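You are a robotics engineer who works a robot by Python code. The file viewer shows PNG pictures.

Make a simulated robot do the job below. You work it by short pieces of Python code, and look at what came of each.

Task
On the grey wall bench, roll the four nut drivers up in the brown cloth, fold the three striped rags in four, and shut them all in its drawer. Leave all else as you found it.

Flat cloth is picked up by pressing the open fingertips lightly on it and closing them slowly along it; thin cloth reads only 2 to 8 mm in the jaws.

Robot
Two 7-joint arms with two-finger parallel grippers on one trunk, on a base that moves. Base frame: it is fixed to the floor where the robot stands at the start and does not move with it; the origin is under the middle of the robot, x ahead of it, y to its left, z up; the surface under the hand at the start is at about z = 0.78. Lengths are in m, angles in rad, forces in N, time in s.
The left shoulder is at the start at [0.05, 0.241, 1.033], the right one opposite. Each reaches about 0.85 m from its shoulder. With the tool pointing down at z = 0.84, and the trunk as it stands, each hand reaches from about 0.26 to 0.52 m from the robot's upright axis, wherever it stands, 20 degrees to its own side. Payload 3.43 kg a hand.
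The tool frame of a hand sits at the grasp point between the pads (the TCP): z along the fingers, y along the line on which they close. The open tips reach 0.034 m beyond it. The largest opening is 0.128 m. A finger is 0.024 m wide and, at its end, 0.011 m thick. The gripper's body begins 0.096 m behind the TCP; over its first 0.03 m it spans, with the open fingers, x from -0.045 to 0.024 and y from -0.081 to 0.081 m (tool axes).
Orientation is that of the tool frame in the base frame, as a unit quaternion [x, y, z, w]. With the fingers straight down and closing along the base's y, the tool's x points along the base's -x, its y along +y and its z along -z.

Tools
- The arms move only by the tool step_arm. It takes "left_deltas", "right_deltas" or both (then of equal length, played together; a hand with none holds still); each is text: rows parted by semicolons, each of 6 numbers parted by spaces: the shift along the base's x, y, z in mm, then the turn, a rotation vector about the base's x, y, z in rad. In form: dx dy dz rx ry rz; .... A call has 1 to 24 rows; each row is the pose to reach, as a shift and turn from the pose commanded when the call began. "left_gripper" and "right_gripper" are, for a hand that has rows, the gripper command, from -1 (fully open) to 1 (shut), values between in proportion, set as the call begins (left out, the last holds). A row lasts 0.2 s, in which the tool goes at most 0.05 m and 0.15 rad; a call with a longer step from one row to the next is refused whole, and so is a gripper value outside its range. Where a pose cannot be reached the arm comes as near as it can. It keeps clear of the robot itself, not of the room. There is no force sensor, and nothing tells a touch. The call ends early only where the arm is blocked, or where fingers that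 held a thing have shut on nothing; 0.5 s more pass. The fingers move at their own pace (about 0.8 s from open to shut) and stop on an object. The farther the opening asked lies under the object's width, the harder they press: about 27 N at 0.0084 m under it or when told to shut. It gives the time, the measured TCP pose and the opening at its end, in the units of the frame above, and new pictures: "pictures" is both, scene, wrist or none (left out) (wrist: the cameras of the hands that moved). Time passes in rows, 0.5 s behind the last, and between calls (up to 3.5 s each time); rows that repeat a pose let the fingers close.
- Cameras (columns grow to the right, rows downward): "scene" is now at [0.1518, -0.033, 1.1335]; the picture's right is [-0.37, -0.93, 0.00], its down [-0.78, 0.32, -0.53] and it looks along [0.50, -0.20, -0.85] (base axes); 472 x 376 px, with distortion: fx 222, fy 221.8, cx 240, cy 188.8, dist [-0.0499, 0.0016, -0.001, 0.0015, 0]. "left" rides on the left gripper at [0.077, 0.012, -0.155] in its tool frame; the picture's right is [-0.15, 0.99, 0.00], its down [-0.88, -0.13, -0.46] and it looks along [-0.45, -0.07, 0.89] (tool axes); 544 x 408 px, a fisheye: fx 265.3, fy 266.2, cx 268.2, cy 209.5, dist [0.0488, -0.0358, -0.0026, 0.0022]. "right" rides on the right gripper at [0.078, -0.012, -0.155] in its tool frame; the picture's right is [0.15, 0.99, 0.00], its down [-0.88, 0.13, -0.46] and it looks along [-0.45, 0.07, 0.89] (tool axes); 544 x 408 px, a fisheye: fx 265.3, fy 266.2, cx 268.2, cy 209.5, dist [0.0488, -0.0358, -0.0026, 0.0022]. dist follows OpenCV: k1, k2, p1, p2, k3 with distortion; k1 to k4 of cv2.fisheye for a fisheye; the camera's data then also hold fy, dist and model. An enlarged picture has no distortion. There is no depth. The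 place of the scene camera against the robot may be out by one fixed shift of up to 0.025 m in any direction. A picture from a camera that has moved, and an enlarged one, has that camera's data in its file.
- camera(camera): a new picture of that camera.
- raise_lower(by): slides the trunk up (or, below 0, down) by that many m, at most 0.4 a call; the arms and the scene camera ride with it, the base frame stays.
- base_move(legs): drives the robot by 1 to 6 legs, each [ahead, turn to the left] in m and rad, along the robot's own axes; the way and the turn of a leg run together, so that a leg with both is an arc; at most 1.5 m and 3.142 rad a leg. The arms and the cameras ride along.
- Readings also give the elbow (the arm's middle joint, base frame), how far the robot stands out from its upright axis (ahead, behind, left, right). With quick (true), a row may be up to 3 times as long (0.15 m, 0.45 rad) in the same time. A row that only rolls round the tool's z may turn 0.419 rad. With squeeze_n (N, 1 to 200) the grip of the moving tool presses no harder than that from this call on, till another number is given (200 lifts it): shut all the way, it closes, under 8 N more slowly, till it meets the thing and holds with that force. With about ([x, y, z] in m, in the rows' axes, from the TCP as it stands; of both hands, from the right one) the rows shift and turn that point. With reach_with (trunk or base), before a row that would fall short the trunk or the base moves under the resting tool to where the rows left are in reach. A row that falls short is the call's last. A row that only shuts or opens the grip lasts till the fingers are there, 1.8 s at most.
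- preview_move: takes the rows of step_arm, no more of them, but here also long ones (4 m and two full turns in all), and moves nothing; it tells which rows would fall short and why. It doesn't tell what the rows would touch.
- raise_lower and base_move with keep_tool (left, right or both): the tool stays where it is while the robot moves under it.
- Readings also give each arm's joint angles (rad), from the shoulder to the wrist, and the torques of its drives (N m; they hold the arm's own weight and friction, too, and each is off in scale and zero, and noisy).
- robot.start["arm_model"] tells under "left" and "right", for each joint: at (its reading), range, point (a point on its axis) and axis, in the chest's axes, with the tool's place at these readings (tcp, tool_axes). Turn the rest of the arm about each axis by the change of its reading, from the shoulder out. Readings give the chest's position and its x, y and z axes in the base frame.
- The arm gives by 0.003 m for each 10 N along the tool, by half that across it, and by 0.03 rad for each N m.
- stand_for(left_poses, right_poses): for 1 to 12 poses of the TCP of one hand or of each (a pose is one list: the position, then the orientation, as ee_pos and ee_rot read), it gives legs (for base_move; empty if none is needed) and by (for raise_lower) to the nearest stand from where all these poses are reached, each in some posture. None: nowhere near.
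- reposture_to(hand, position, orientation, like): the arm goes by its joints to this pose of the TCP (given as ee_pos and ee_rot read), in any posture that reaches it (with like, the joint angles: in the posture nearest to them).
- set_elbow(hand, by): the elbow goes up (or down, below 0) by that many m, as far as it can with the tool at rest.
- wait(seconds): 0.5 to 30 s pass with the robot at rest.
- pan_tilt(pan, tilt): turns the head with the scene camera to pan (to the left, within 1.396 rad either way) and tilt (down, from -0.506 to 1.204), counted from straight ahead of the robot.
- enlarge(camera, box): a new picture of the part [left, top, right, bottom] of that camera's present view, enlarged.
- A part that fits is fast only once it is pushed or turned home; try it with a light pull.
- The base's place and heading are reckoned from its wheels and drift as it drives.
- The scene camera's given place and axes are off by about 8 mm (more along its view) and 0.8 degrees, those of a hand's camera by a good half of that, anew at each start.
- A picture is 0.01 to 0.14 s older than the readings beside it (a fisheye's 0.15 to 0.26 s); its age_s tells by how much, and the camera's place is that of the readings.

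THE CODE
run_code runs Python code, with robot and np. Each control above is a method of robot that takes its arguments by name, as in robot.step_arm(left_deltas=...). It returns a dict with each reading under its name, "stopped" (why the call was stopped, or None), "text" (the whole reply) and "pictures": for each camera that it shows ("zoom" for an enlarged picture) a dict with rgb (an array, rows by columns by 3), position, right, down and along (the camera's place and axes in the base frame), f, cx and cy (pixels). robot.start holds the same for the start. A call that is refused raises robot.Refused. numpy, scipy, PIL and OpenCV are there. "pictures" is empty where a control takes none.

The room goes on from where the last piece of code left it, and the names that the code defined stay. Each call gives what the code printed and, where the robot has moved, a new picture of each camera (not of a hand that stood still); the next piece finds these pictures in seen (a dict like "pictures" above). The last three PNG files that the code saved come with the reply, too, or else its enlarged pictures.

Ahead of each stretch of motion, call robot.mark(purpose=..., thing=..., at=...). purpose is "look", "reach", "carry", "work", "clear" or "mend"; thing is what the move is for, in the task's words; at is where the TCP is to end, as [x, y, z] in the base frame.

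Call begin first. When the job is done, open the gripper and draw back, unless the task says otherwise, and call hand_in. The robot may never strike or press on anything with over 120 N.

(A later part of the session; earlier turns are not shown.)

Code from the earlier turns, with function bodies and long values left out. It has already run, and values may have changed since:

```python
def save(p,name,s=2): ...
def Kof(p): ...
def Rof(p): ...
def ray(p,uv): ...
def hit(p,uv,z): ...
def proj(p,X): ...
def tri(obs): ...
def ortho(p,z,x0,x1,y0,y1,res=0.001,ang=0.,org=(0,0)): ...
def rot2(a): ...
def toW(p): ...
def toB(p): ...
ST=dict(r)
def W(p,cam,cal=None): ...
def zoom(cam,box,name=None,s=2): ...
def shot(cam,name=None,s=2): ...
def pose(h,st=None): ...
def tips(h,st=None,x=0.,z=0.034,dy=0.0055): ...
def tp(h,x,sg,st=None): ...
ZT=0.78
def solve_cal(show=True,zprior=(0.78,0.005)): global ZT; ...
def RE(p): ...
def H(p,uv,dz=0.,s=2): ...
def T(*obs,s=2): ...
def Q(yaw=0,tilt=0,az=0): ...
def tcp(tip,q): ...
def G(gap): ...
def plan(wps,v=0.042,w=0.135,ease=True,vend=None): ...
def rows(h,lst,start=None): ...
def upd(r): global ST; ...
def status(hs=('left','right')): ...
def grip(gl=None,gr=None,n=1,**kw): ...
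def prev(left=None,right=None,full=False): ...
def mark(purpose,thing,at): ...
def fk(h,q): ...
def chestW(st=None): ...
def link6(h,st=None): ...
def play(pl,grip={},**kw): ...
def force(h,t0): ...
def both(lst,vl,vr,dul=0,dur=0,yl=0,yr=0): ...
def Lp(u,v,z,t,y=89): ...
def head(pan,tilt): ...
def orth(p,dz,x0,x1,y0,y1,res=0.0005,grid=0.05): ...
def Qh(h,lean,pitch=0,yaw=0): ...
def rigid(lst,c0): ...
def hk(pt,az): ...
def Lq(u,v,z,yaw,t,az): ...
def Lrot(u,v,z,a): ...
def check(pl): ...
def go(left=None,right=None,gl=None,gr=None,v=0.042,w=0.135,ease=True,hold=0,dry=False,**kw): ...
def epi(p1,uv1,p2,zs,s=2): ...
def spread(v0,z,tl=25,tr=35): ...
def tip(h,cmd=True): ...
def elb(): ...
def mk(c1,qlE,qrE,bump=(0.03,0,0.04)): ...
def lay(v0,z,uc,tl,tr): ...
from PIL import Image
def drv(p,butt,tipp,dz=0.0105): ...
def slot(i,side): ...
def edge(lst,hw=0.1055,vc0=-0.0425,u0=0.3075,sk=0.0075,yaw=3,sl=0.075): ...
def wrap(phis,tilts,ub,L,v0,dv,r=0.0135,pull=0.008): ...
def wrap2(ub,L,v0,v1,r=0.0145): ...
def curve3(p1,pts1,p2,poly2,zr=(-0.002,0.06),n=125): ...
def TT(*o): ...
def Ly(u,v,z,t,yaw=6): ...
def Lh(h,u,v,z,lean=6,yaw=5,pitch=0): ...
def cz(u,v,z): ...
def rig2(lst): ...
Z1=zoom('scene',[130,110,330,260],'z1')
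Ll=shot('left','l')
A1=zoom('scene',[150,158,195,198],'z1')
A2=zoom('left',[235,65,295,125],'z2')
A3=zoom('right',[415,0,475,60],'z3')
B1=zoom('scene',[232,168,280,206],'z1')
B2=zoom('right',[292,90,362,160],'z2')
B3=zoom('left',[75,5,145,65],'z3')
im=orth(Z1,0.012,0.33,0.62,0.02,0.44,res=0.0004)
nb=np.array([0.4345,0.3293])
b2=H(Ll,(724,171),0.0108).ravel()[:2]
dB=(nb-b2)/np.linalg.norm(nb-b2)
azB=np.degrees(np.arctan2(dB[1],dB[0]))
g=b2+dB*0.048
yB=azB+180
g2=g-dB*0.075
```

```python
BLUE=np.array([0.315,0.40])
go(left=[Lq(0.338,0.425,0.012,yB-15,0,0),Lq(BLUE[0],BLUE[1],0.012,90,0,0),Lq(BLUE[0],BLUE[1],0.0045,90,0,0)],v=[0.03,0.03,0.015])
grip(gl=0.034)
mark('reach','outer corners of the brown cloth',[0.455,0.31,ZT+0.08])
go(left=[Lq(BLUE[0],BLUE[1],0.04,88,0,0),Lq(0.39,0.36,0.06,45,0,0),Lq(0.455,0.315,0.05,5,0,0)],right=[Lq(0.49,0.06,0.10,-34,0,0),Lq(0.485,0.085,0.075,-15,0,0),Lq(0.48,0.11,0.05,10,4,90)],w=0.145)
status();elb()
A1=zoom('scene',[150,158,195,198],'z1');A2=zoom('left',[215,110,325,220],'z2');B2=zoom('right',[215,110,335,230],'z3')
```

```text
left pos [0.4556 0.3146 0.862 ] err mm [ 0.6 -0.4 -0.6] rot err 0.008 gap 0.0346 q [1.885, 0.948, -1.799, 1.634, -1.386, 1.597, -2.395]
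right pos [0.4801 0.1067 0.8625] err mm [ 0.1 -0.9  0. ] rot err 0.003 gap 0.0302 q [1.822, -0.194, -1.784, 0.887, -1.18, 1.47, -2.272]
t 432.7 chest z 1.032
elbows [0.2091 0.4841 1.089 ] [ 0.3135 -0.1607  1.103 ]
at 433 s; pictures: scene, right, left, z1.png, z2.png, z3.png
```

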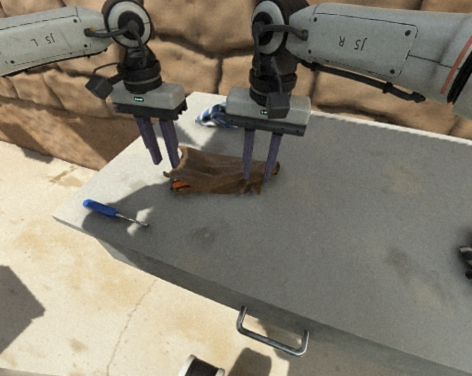

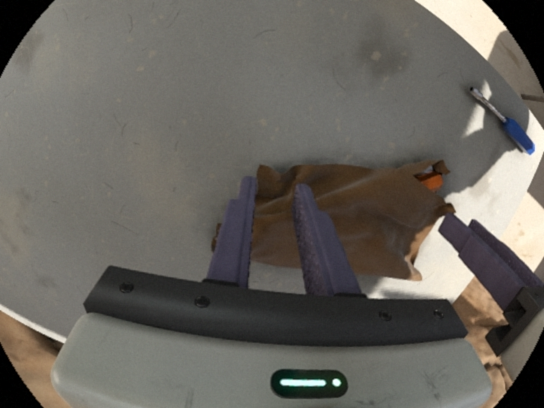

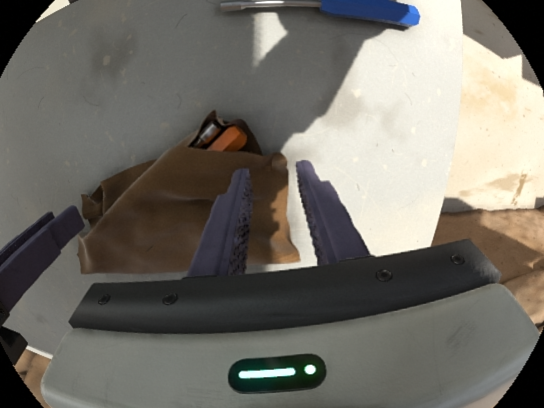

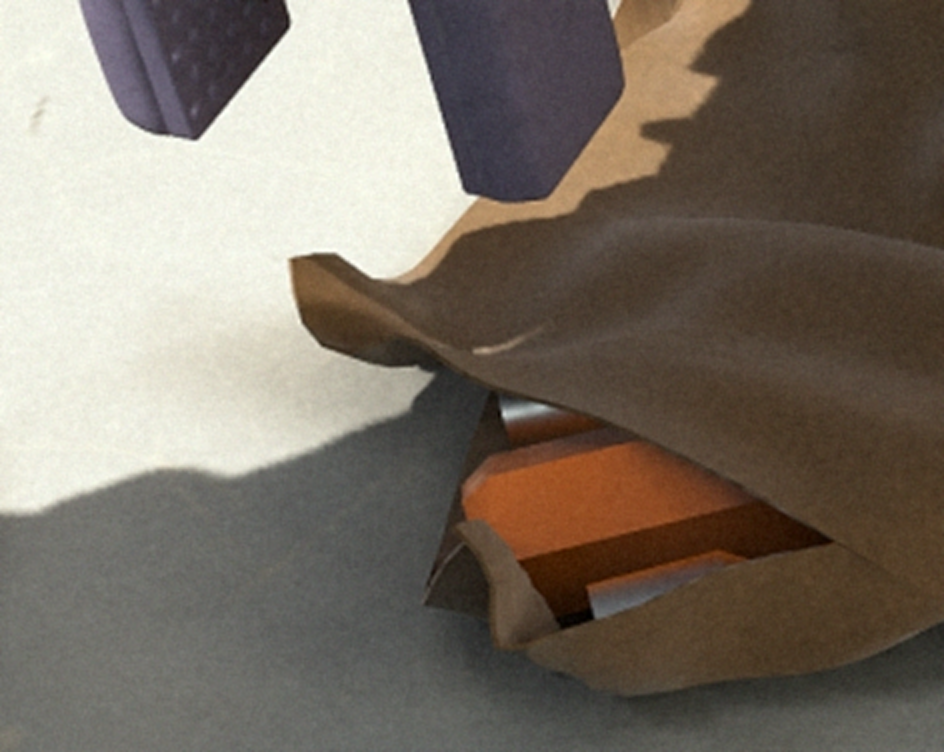

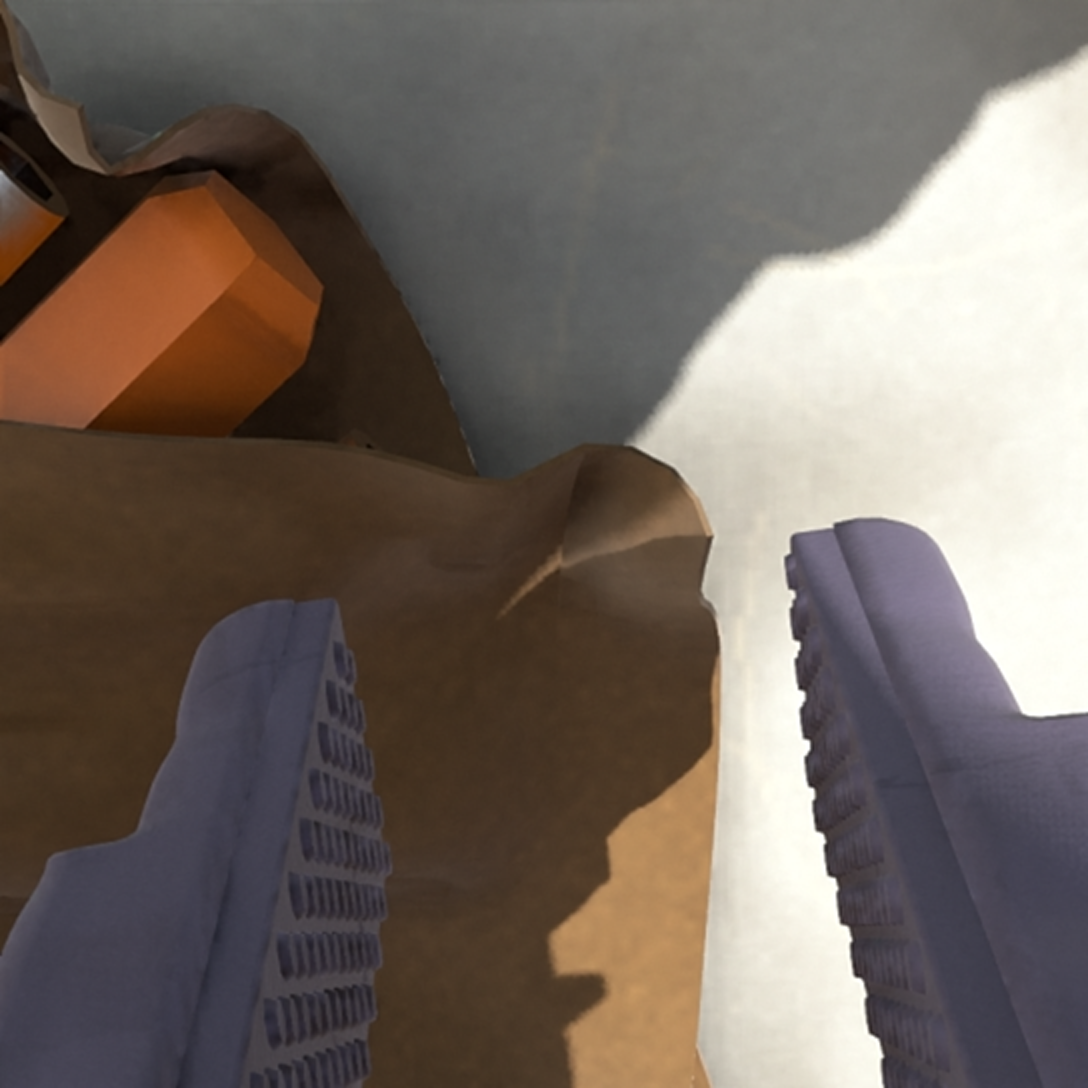

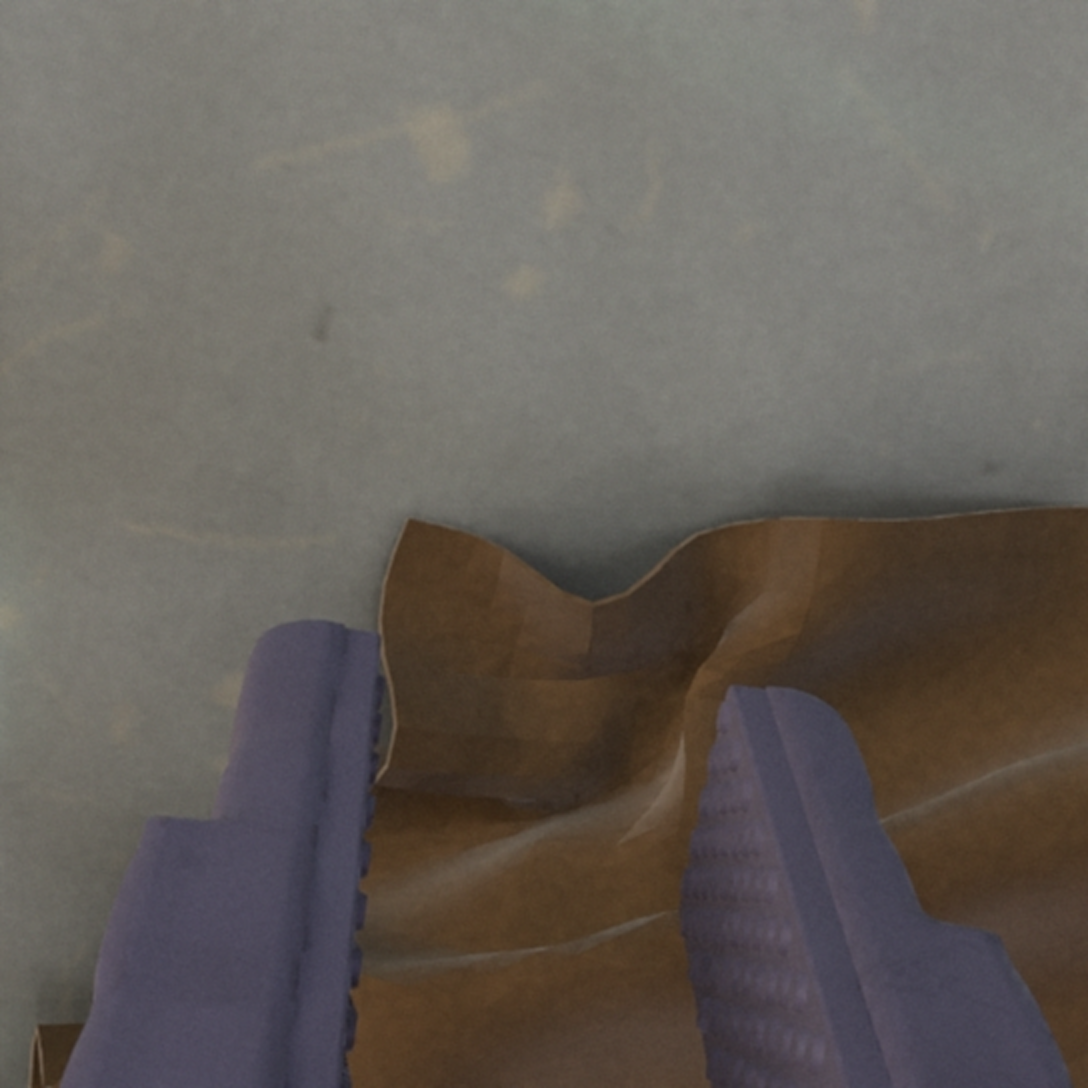

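```python
go(left=[Lq(0.4555,0.3225,0.03,3,0,0),Lq(0.4555,0.3225,0.0055,3,0,0)],right=[Lq(0.483,0.119,0.025,14,1,90),Lq(0.483,0.119,0.0018,14,0,90)],gl=0.028,gr=0.03,v=[0.025,0.015])
status()
grip(gl=0,gr=0,squeeze_n=12)
print(ST['left_finger_gap'],ST['right_finger_gap'])
mark('work','brown cloth, lifted off the nut drivers',[0.55,0.1,ZT+0.4])
go(left=[Lq(0.465,0.322,0.05,3,5,0)],right=[Lq(0.487,0.115,0.05,10,5,0)],gl=0,gr=0,squeeze_n=200,v=0.02)
status()
Z1=zoom('scene',[120,100,330,260],'z1')
```

```text
left pos [0.4556 0.3222 0.8179] err mm [ 0.1 -0.3 -0.2] rot err 0.005 gap 0.0284 q [1.803, 0.972, -1.82, 1.649, -1.445, 1.51, -2.433]
right pos [0.4834 0.1183 0.8155] err mm [ 0.4 -0.7  1.1] rot err 0.003 gap 0.0302 q [1.646, -0.304, -1.648, 0.723, -1.452, 1.56, -2.361]
t 434.5 chest z 1.0323
0.0018 0.0022
left pos [0.4618 0.3217 0.8621] err mm [-0.2 -0.3 -0.3] rot err 0.002 gap 0.0014 q [1.874, 1.005, -1.772, 1.698, -1.459, 1.541, -2.409]
right pos [0.4839 0.1143 0.8621] err mm [-0.1 -0.7 -0.3] rot err 0.004 gap 0.0022 q [1.726, -0.239, -1.588, 0.873, -1.496, 1.587, -2.203]
t 438.0 chest z 1.0321
at 438 s; pictures: scene, right, left, z1.png
```

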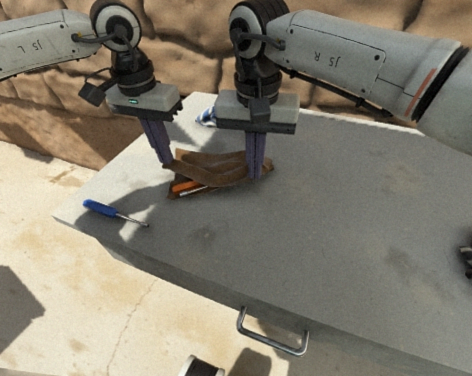

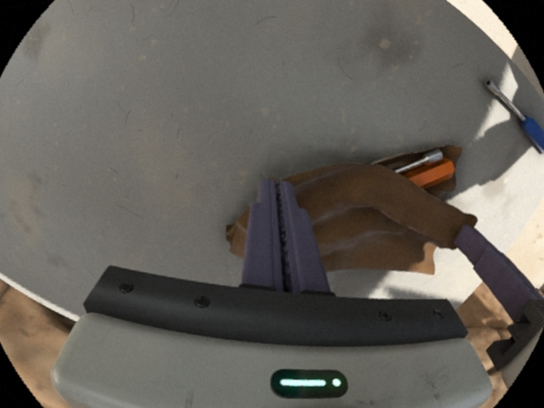

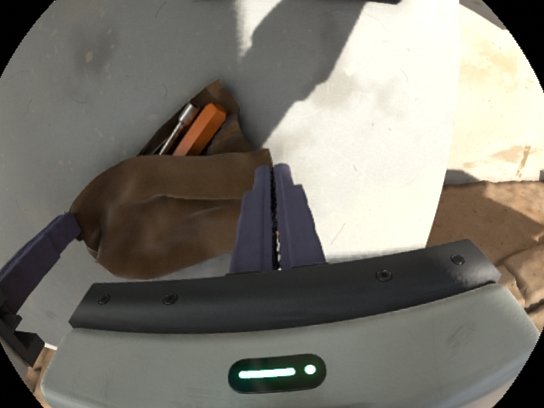

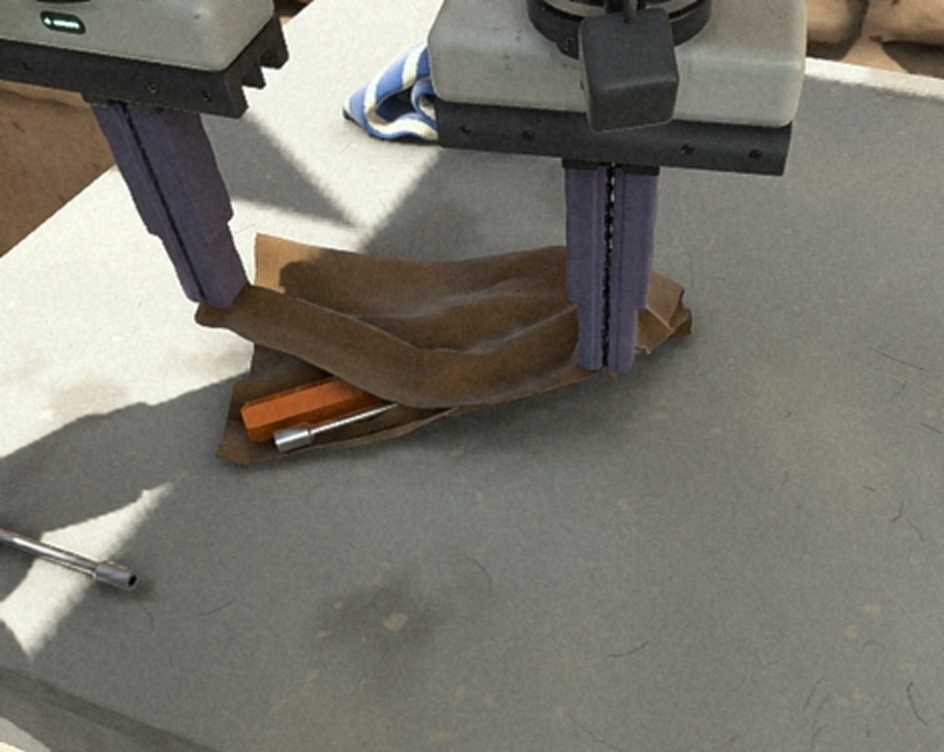

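```python
def pair(lst):
    L=[];Rr=[]
    for u,vc,z,t,hw in lst:
        q=Q(0,t,0);L.append((tcp([u,vc+hw,ZT+z],q),q));Rr.append((tcp([u,vc-hw,ZT+z],q),q))
    return dict(left=L,right=Rr)
go(**pair([(0.52,0.21,0.14,16,0.11),(0.565,0.205,0.22,28,0.113),(0.585,0.20,0.27,34,0.113)]),v=0.03)
status();elb()
Z1=zoom('scene',[100,20,350,260],'z1')
```

```text
left pos [0.5662 0.3128 1.0772] err mm [ 0.2 -0.2  0.4] rot err 0.003 gap 0.0014 q [2.147, 0.855, -1.641, 1.449, -1.571, 1.482, -2.548]
right pos [0.5664 0.0871 1.0766] err mm [ 0.4  0.1 -0.2] rot err 0.006 gap 0.0022 q [2.089, -0.209, -1.548, 0.787, -1.646, 1.543, -2.145]
t 440.5 chest z 1.0309
elbows [0.2046 0.4638 1.149 ] [ 0.2807 -0.1549  1.18  ]
at 441 s; pictures: scene, right, left, z1.png
```

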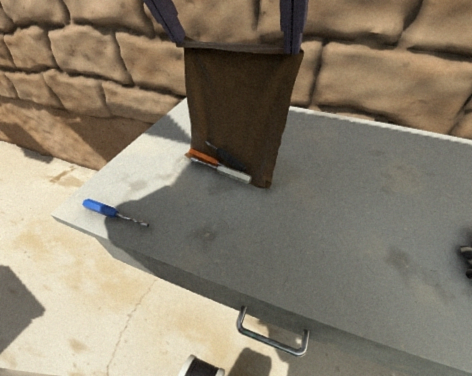

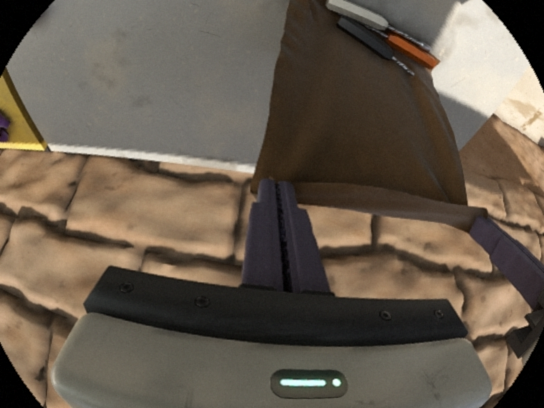

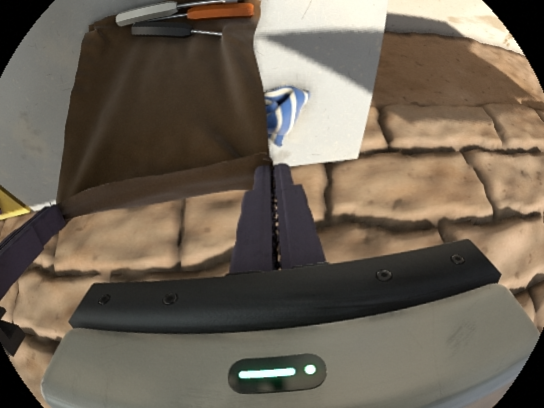

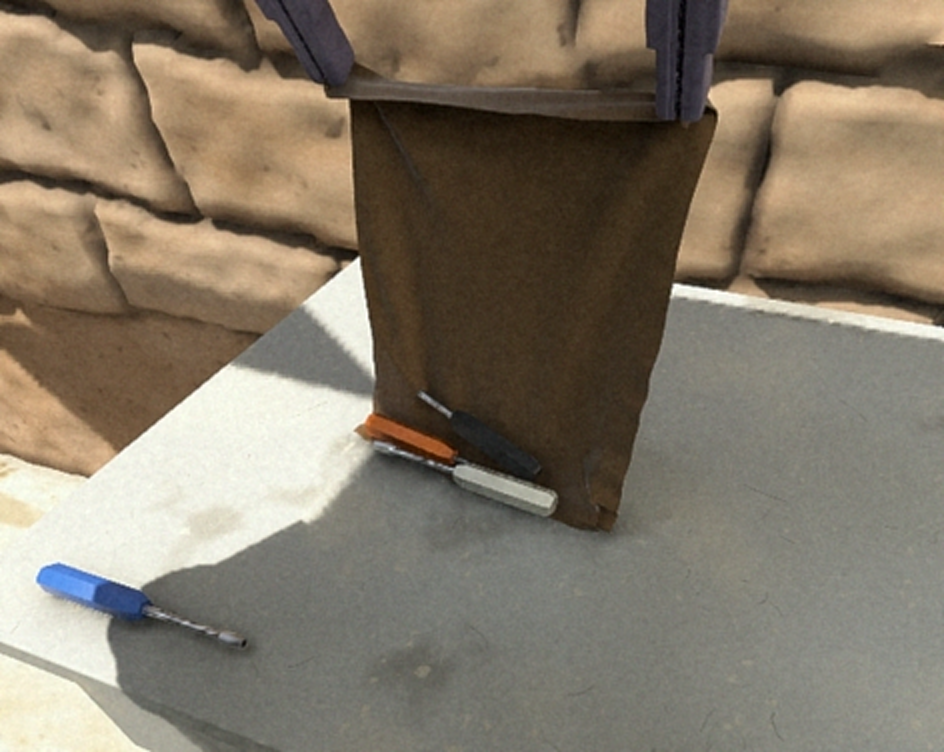

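```python
A1=zoom('scene',[185,128,275,195],'z1');A2=zoom('left',[110,0,270,90],'z2');A3=zoom('right',[310,0,450,100],'z3')
```

```text
at 441 s; pictures: z1.png, z2.png, z3.png
```

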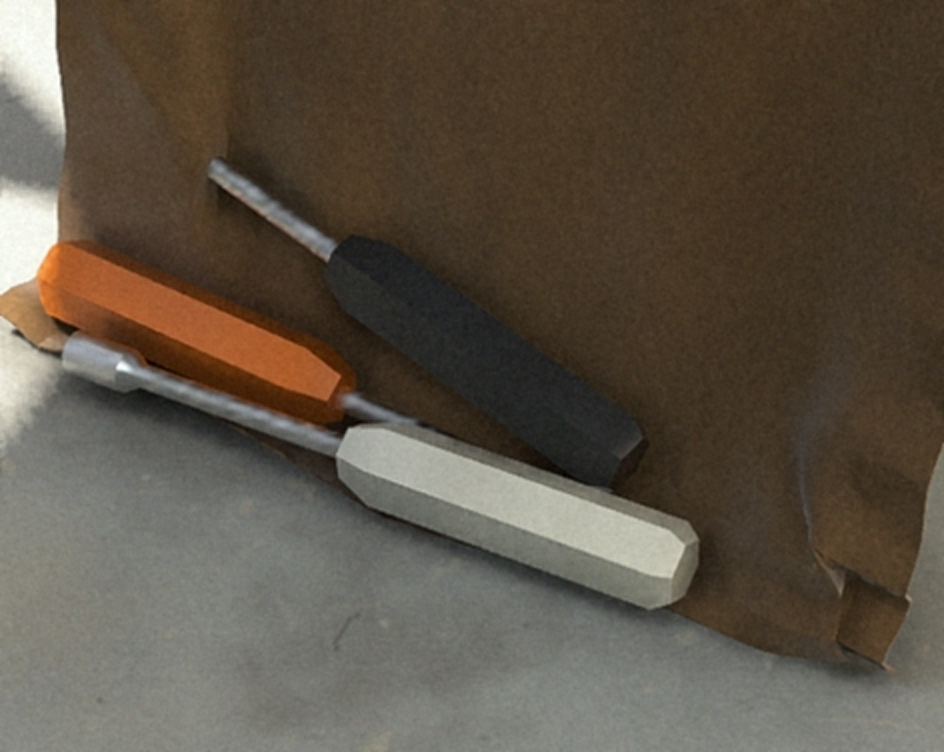

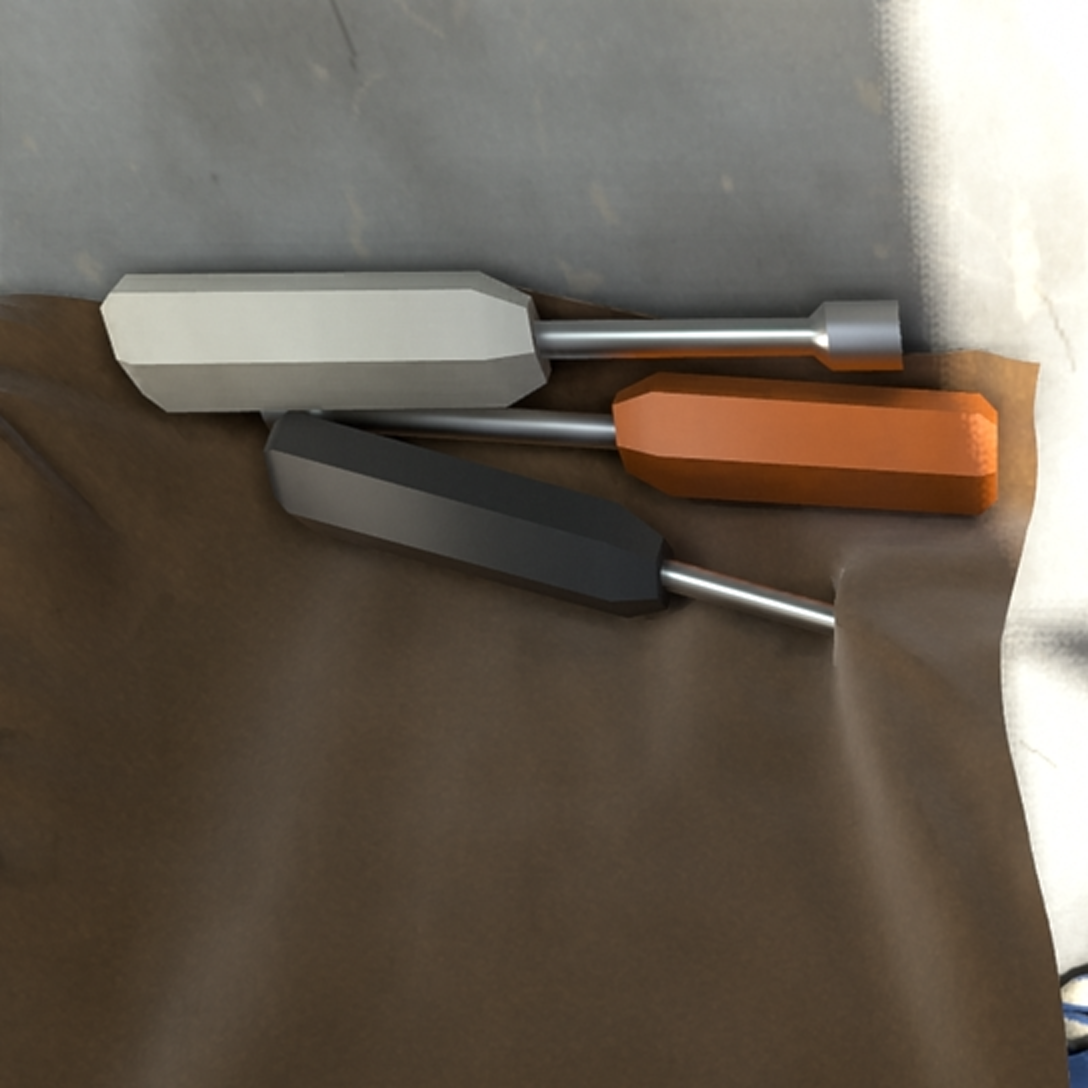

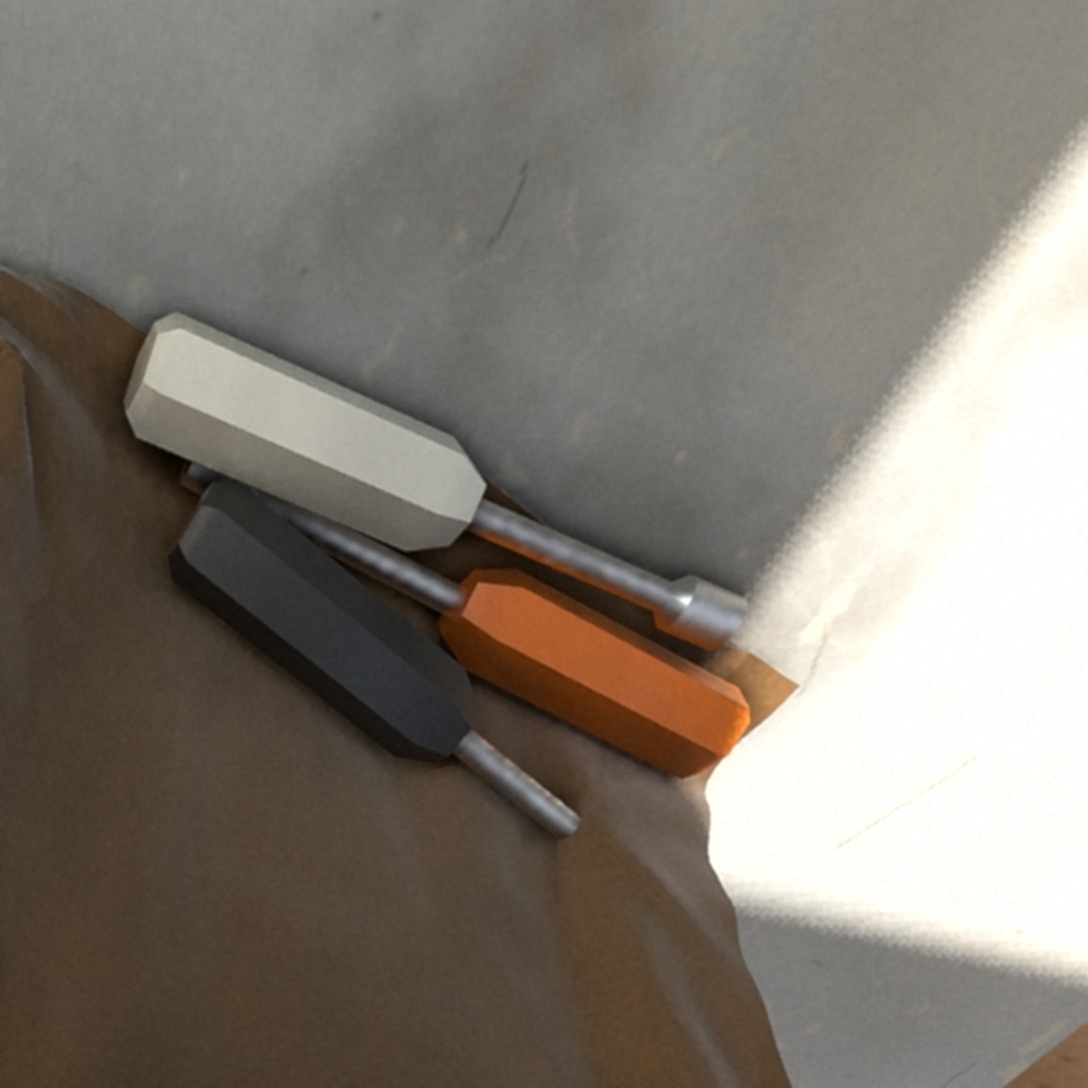

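```python
go(**pair([(0.595,0.195,0.305,36,0.113),(0.59,0.18,0.345,36,0.113)]),v=0.015)
status()
Z1=zoom('scene',[150,60,330,230],'z1');Rr=shot('right','r')
```

```text
right hand would fall short: row 4, 5, 6, 7 (row 4: the arm would meet the robot's body; short by 0.009 m and 0.0 rad; the last pose is in reach with the trunk moved by 0.1 m; with reach_with the robot looks for a place from which the rows are in reach)
Traceback (most recent call last):
  File "code153", line 1, in <module>
    go(**pair([(0.595,0.195,0.305,36,0.113),(0.59,0.18,0.345,36,0.113)]),v=0.015)
    ~~^^^^^^^^^^^^^^^^^^^^^^^^^^^^^^^^^^^^^^^^^^^^^^^^^^^^^^^^^^^^^^^^^^^^^^^^^^^
  File "code77", line 12, in go
    if 'every row is in reach' not in t: print(t);raise RuntimeError('not in reach, nothing moved')
                                                  ^^^^^^^^^^^^^^^^^^^^^^^^^^^^^^^^^^^^^^^^^^^^^^^^^
RuntimeError: not in reach, nothing moved
at 441 s; pictures: scene
```

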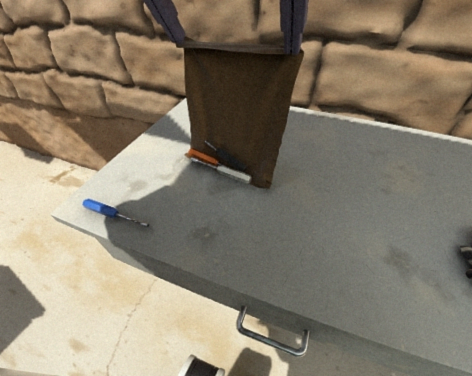

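```python
go(**pair([(0.585,0.18,0.305,38,0.113),(0.575,0.155,0.345,40,0.113)]),v=0.016)
status()
Z1=zoom('scene',[150,60,330,230],'z1');Rr=shot('right','r')
```

```text
left pos [0.5532 0.2684 1.1499] err mm [0.  0.4 0.3] rot err 0.004 gap 0.0014 q [2.243, 0.757, -1.578, 1.436, -1.583, 1.543, -2.463]
right pos [0.5536 0.0421 1.149 ] err mm [ 0.4  0.1 -0.6] rot err 0.007 gap 0.0022 q [2.208, -0.058, -1.517, 0.953, -1.651, 1.585, -2.128]
t 443.0 chest z 1.0309
at 444 s; pictures: scene, right, left, z1.png, r.png
```

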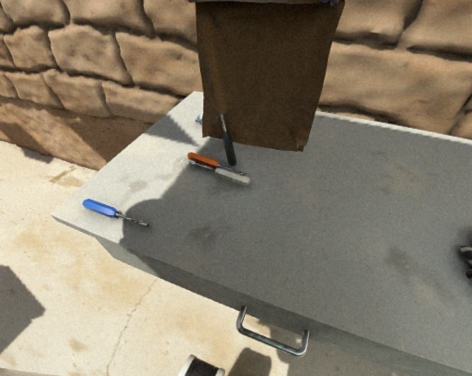

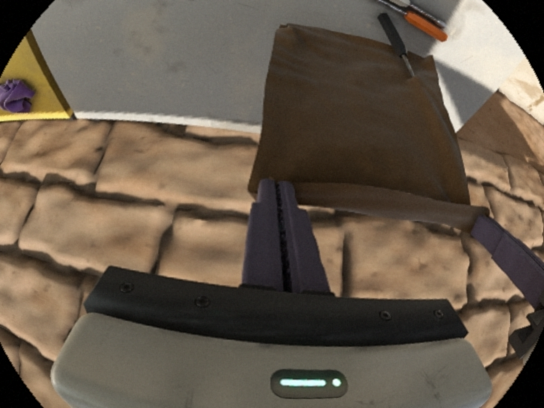

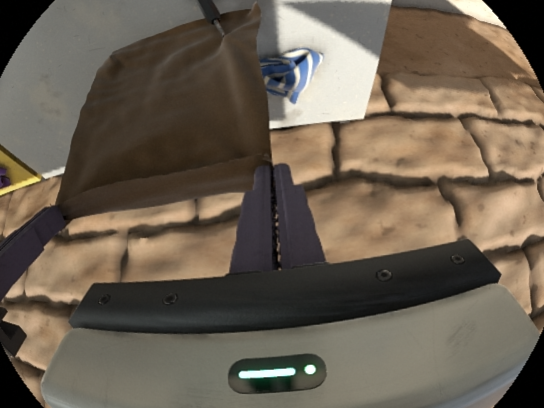

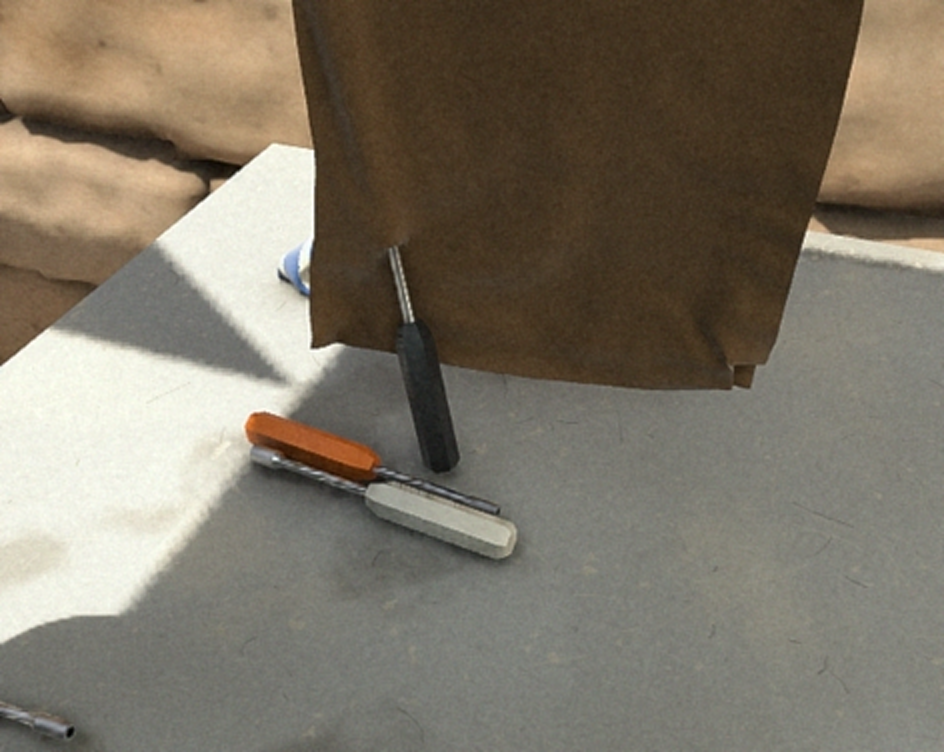

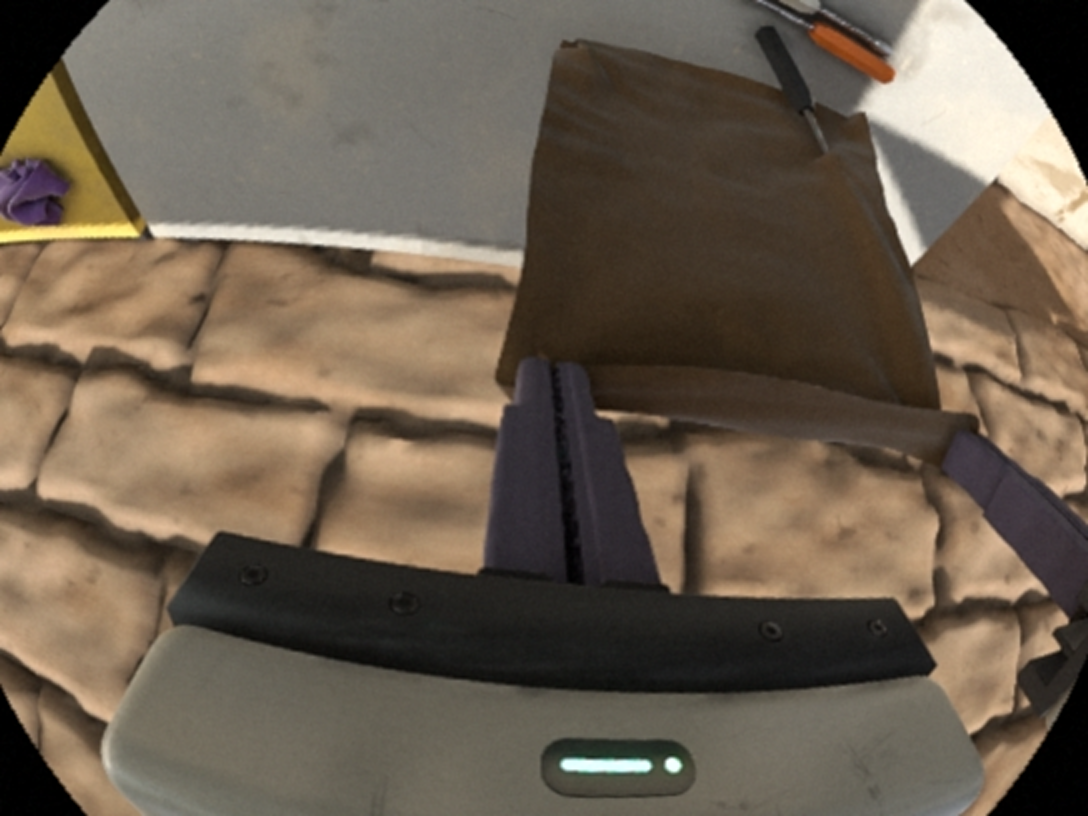

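```python
sn=TT((Z1,(394,246)),(Rr,(826,153)));bt_=TT((Z1,(443,466)),(Rr,(766,33)));print(sn,bt_,np.linalg.norm(sn[0]-bt_[0]))
print('corners',TT((Z1,(311,348)),(Rr,(864,113))),TT((Z1,(752,387)),(Rr,(563,42))))
print('white',H(Z1,(512,541),0.0108),H(Z1,(253,455),0.0108),'orange',H(Z1,(251,428),0.0108),H(Z1,(498,510),0.0108))
for tl in (0,10,20):
    go(**pair([(0.54,0.135,0.40,34,0.113),(0.43,0.11,0.405,tl+10,0.113),(0.345,0.10,0.385,tl,0.113),(0.33,0.03,0.35,tl,0.113),(0.315,-0.025,0.30,tl,0.113),(0.36,-0.035,0.24,tl,0.113),(0.47,-0.035,0.125,10,0.113),(0.575,-0.035,0.02,5,0.113)]),dry=True)
```

```text
(array([0.5807, 0.2277, 0.1218]), array([0.4, 0.4])) (array([0.5528, 0.1931, 0.0013]), array([0.4, 0.4])) 0.12843605412811468
corners (array([0.5683, 0.2808, 0.0545]), array([0., 0.])) (array([0.5649, 0.03  , 0.0893]), array([0.8, 0.8]))
white [[0.4968 0.1307 0.7894]] [[0.5137 0.2977 0.7894]] orange [[0.5361 0.3115 0.7894]] [[0.5174 0.1458 0.7894]]
21 rows: every row is in reach
21 rows: every row is in reach
21 rows: every row is in reach
at 444 s; pictures: scene
```

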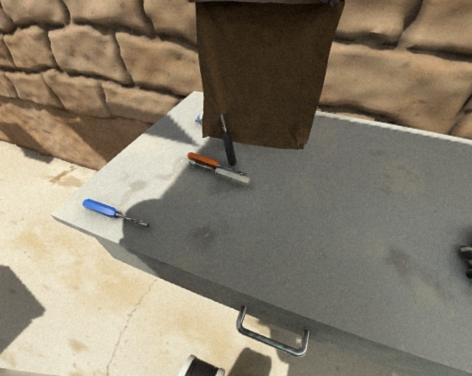

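```python
mark('mend','brown cloth, laid flat again',[0.575,-0.148,ZT+0.05])
go(**pair([(0.565,0.145,0.40,38,0.113),(0.46,0.125,0.415,22,0.113),(0.36,0.11,0.39,10,0.113)]),v=0.028)
go(**pair([(0.345,0.095,0.36,8,0.113),(0.325,0.03,0.335,6,0.113),(0.305,-0.03,0.30,5,0.113)]),v=0.022)
status();elb()
S=head(0.1,0.85);save(S,'s',2);Ll=shot('left','l')
```

```text
left pos [0.3023 0.0825 1.112 ] err mm [ 0.3 -0.5 -0.4] rot err 0.007 gap 0.0014 q [2.616, 0.428, -1.78, 1.676, -0.7, 1.705, -1.927]
right pos [ 0.3026 -0.1428  1.1119] err mm [ 0.5  0.2 -0.5] rot err 0.005 gap 0.0022 q [2.543, 0.625, -1.688, 1.761, -0.785, 1.826, -1.941]
t 449.6 chest z 1.0325
elbows [0.1695 0.3536 1.282 ] [ 0.1717 -0.4045  1.248 ]
at 451 s; pictures: scene, right, left, s.png, l.png
```

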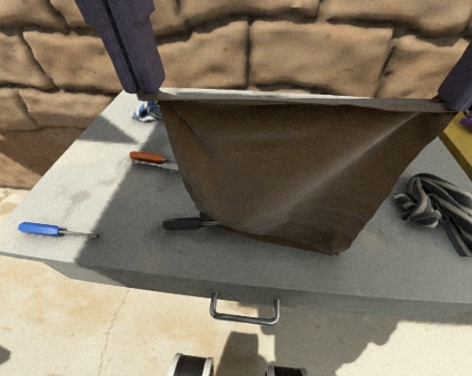

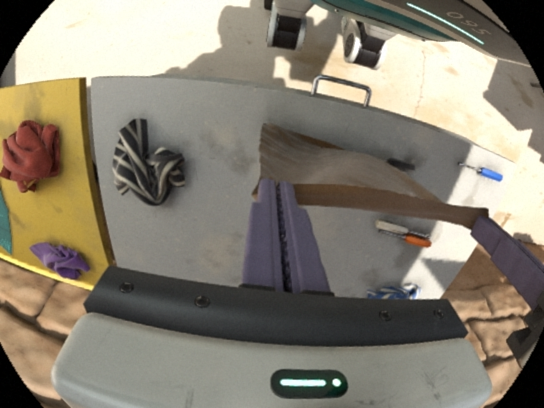

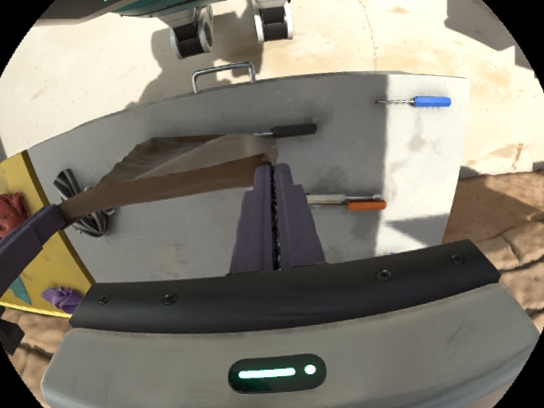

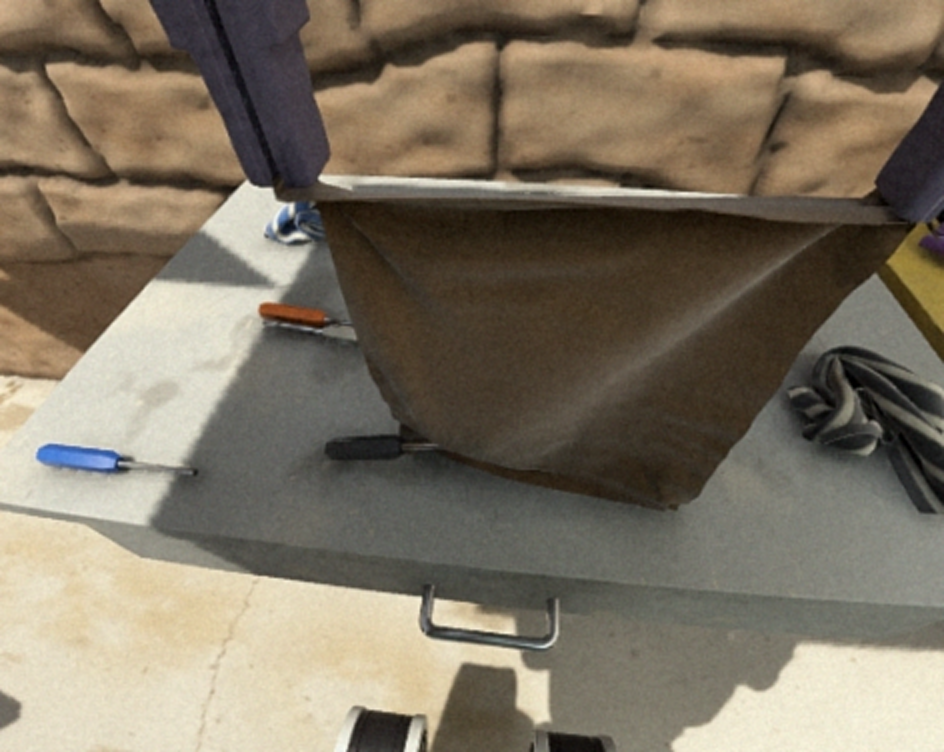

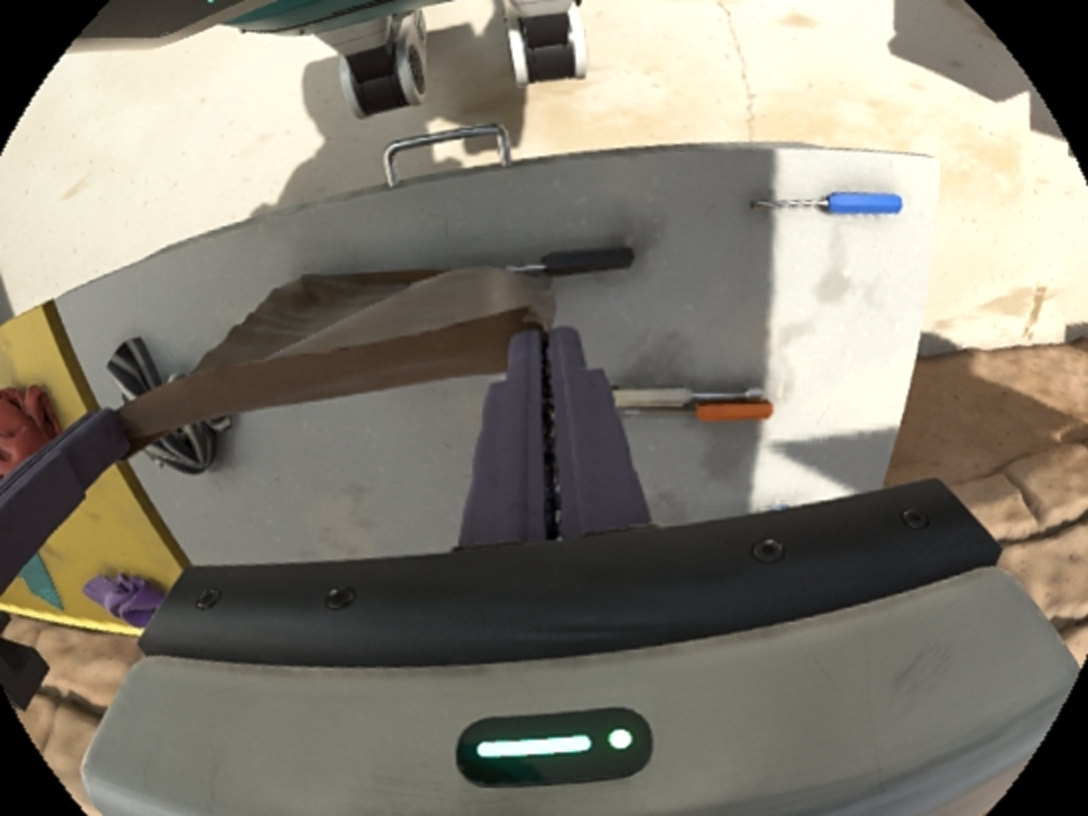

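```python
A1=zoom('scene',[180,195,260,255],'z1');A2=zoom('left',[200,110,290,170],'z2');A3=zoom('scene',[150,180,360,270],'z3')
```

```text
at 451 s; pictures: z1.png, z2.png, z3.png
```

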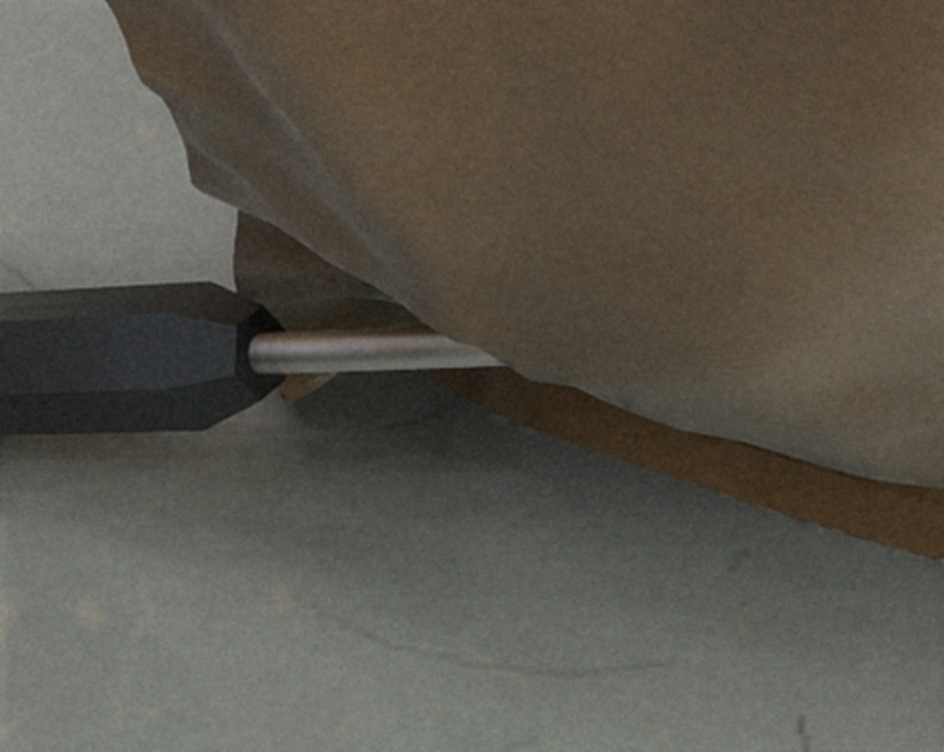

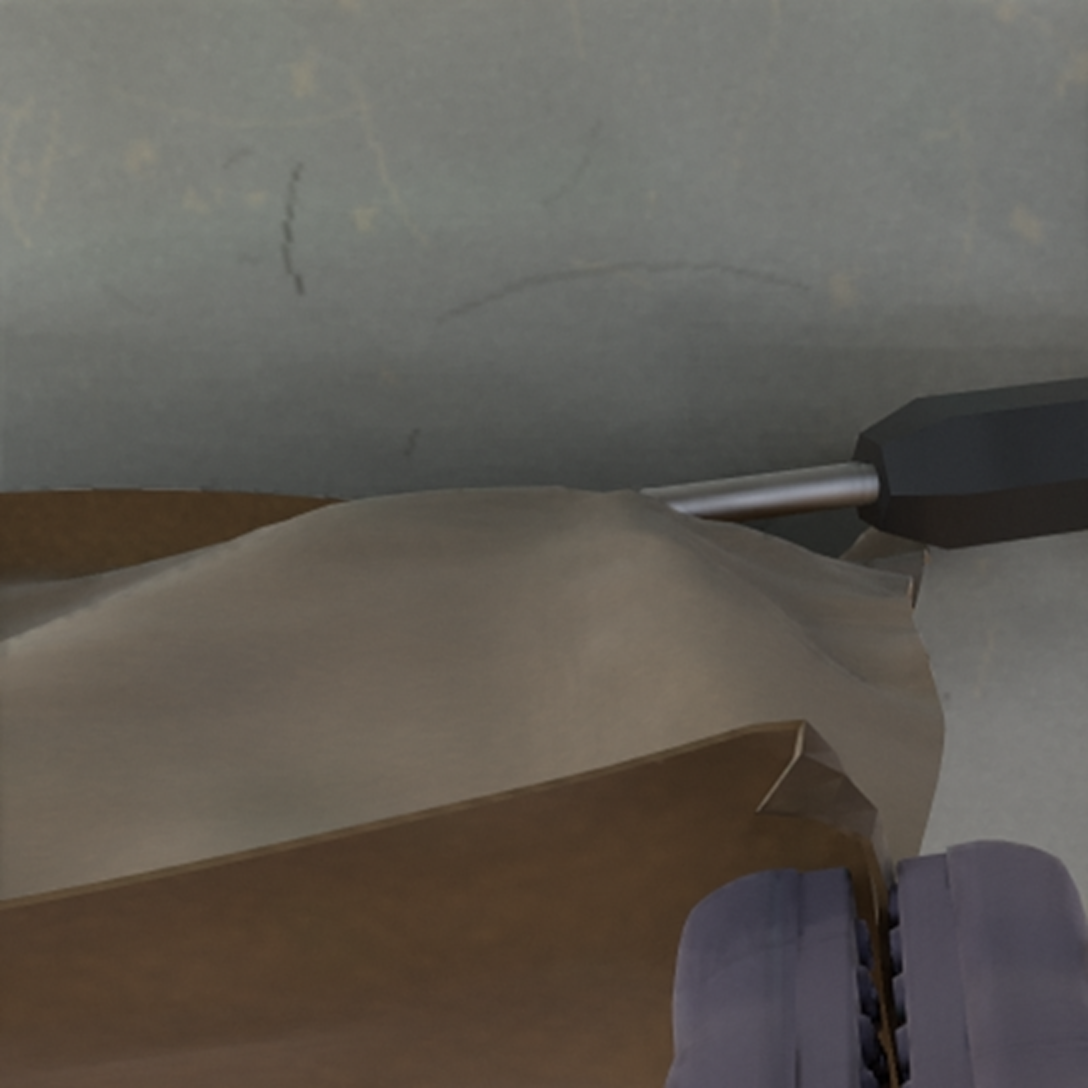

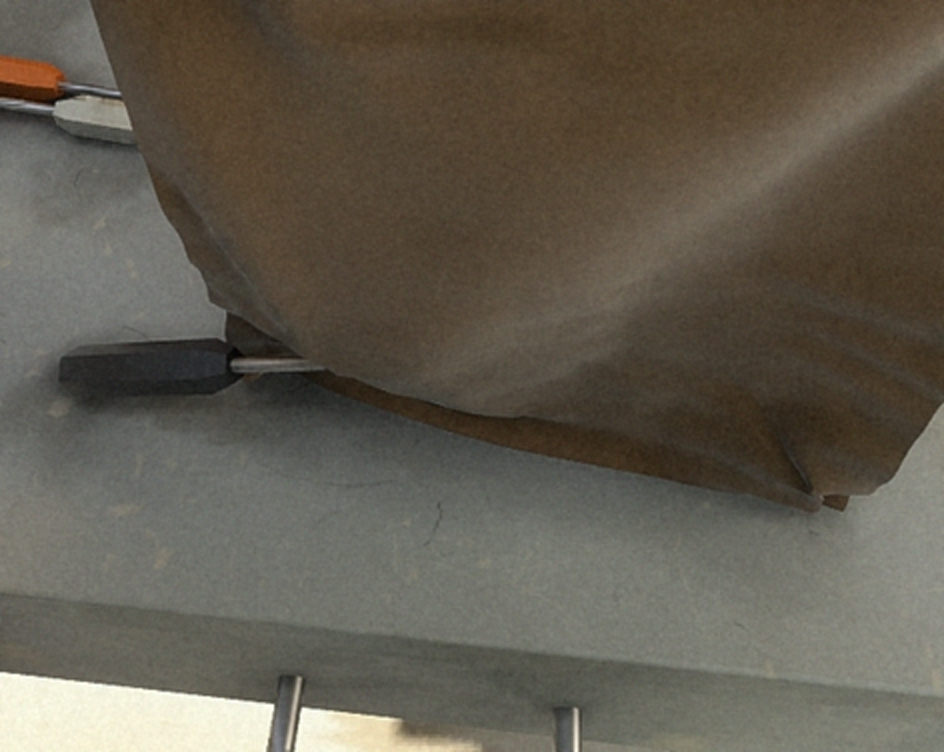

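```python
print('neck',TT((A1,(250,354)),(A2,(877,482))),'butt',H(A3,(62,372),0.011))
print('corner',TT((A1,(289,400)),(A2,(870,528))))
print('right corner',H(A3,(845,508),0.04),H(A3,(845,508),0.02))
```

```text
neck (array([0.3437, 0.0844, 0.0418]), array([1.1, 1.1])) butt [[0.3514 0.1646 0.7896]]
corner (array([0.3585, 0.0839, 0.0078]), array([3.8, 3.8]))
right corner [[ 0.3074 -0.1422  0.8186]] [[ 0.3171 -0.1506  0.7986]]
at 451 s; pictures: none, as the robot has not moved
```

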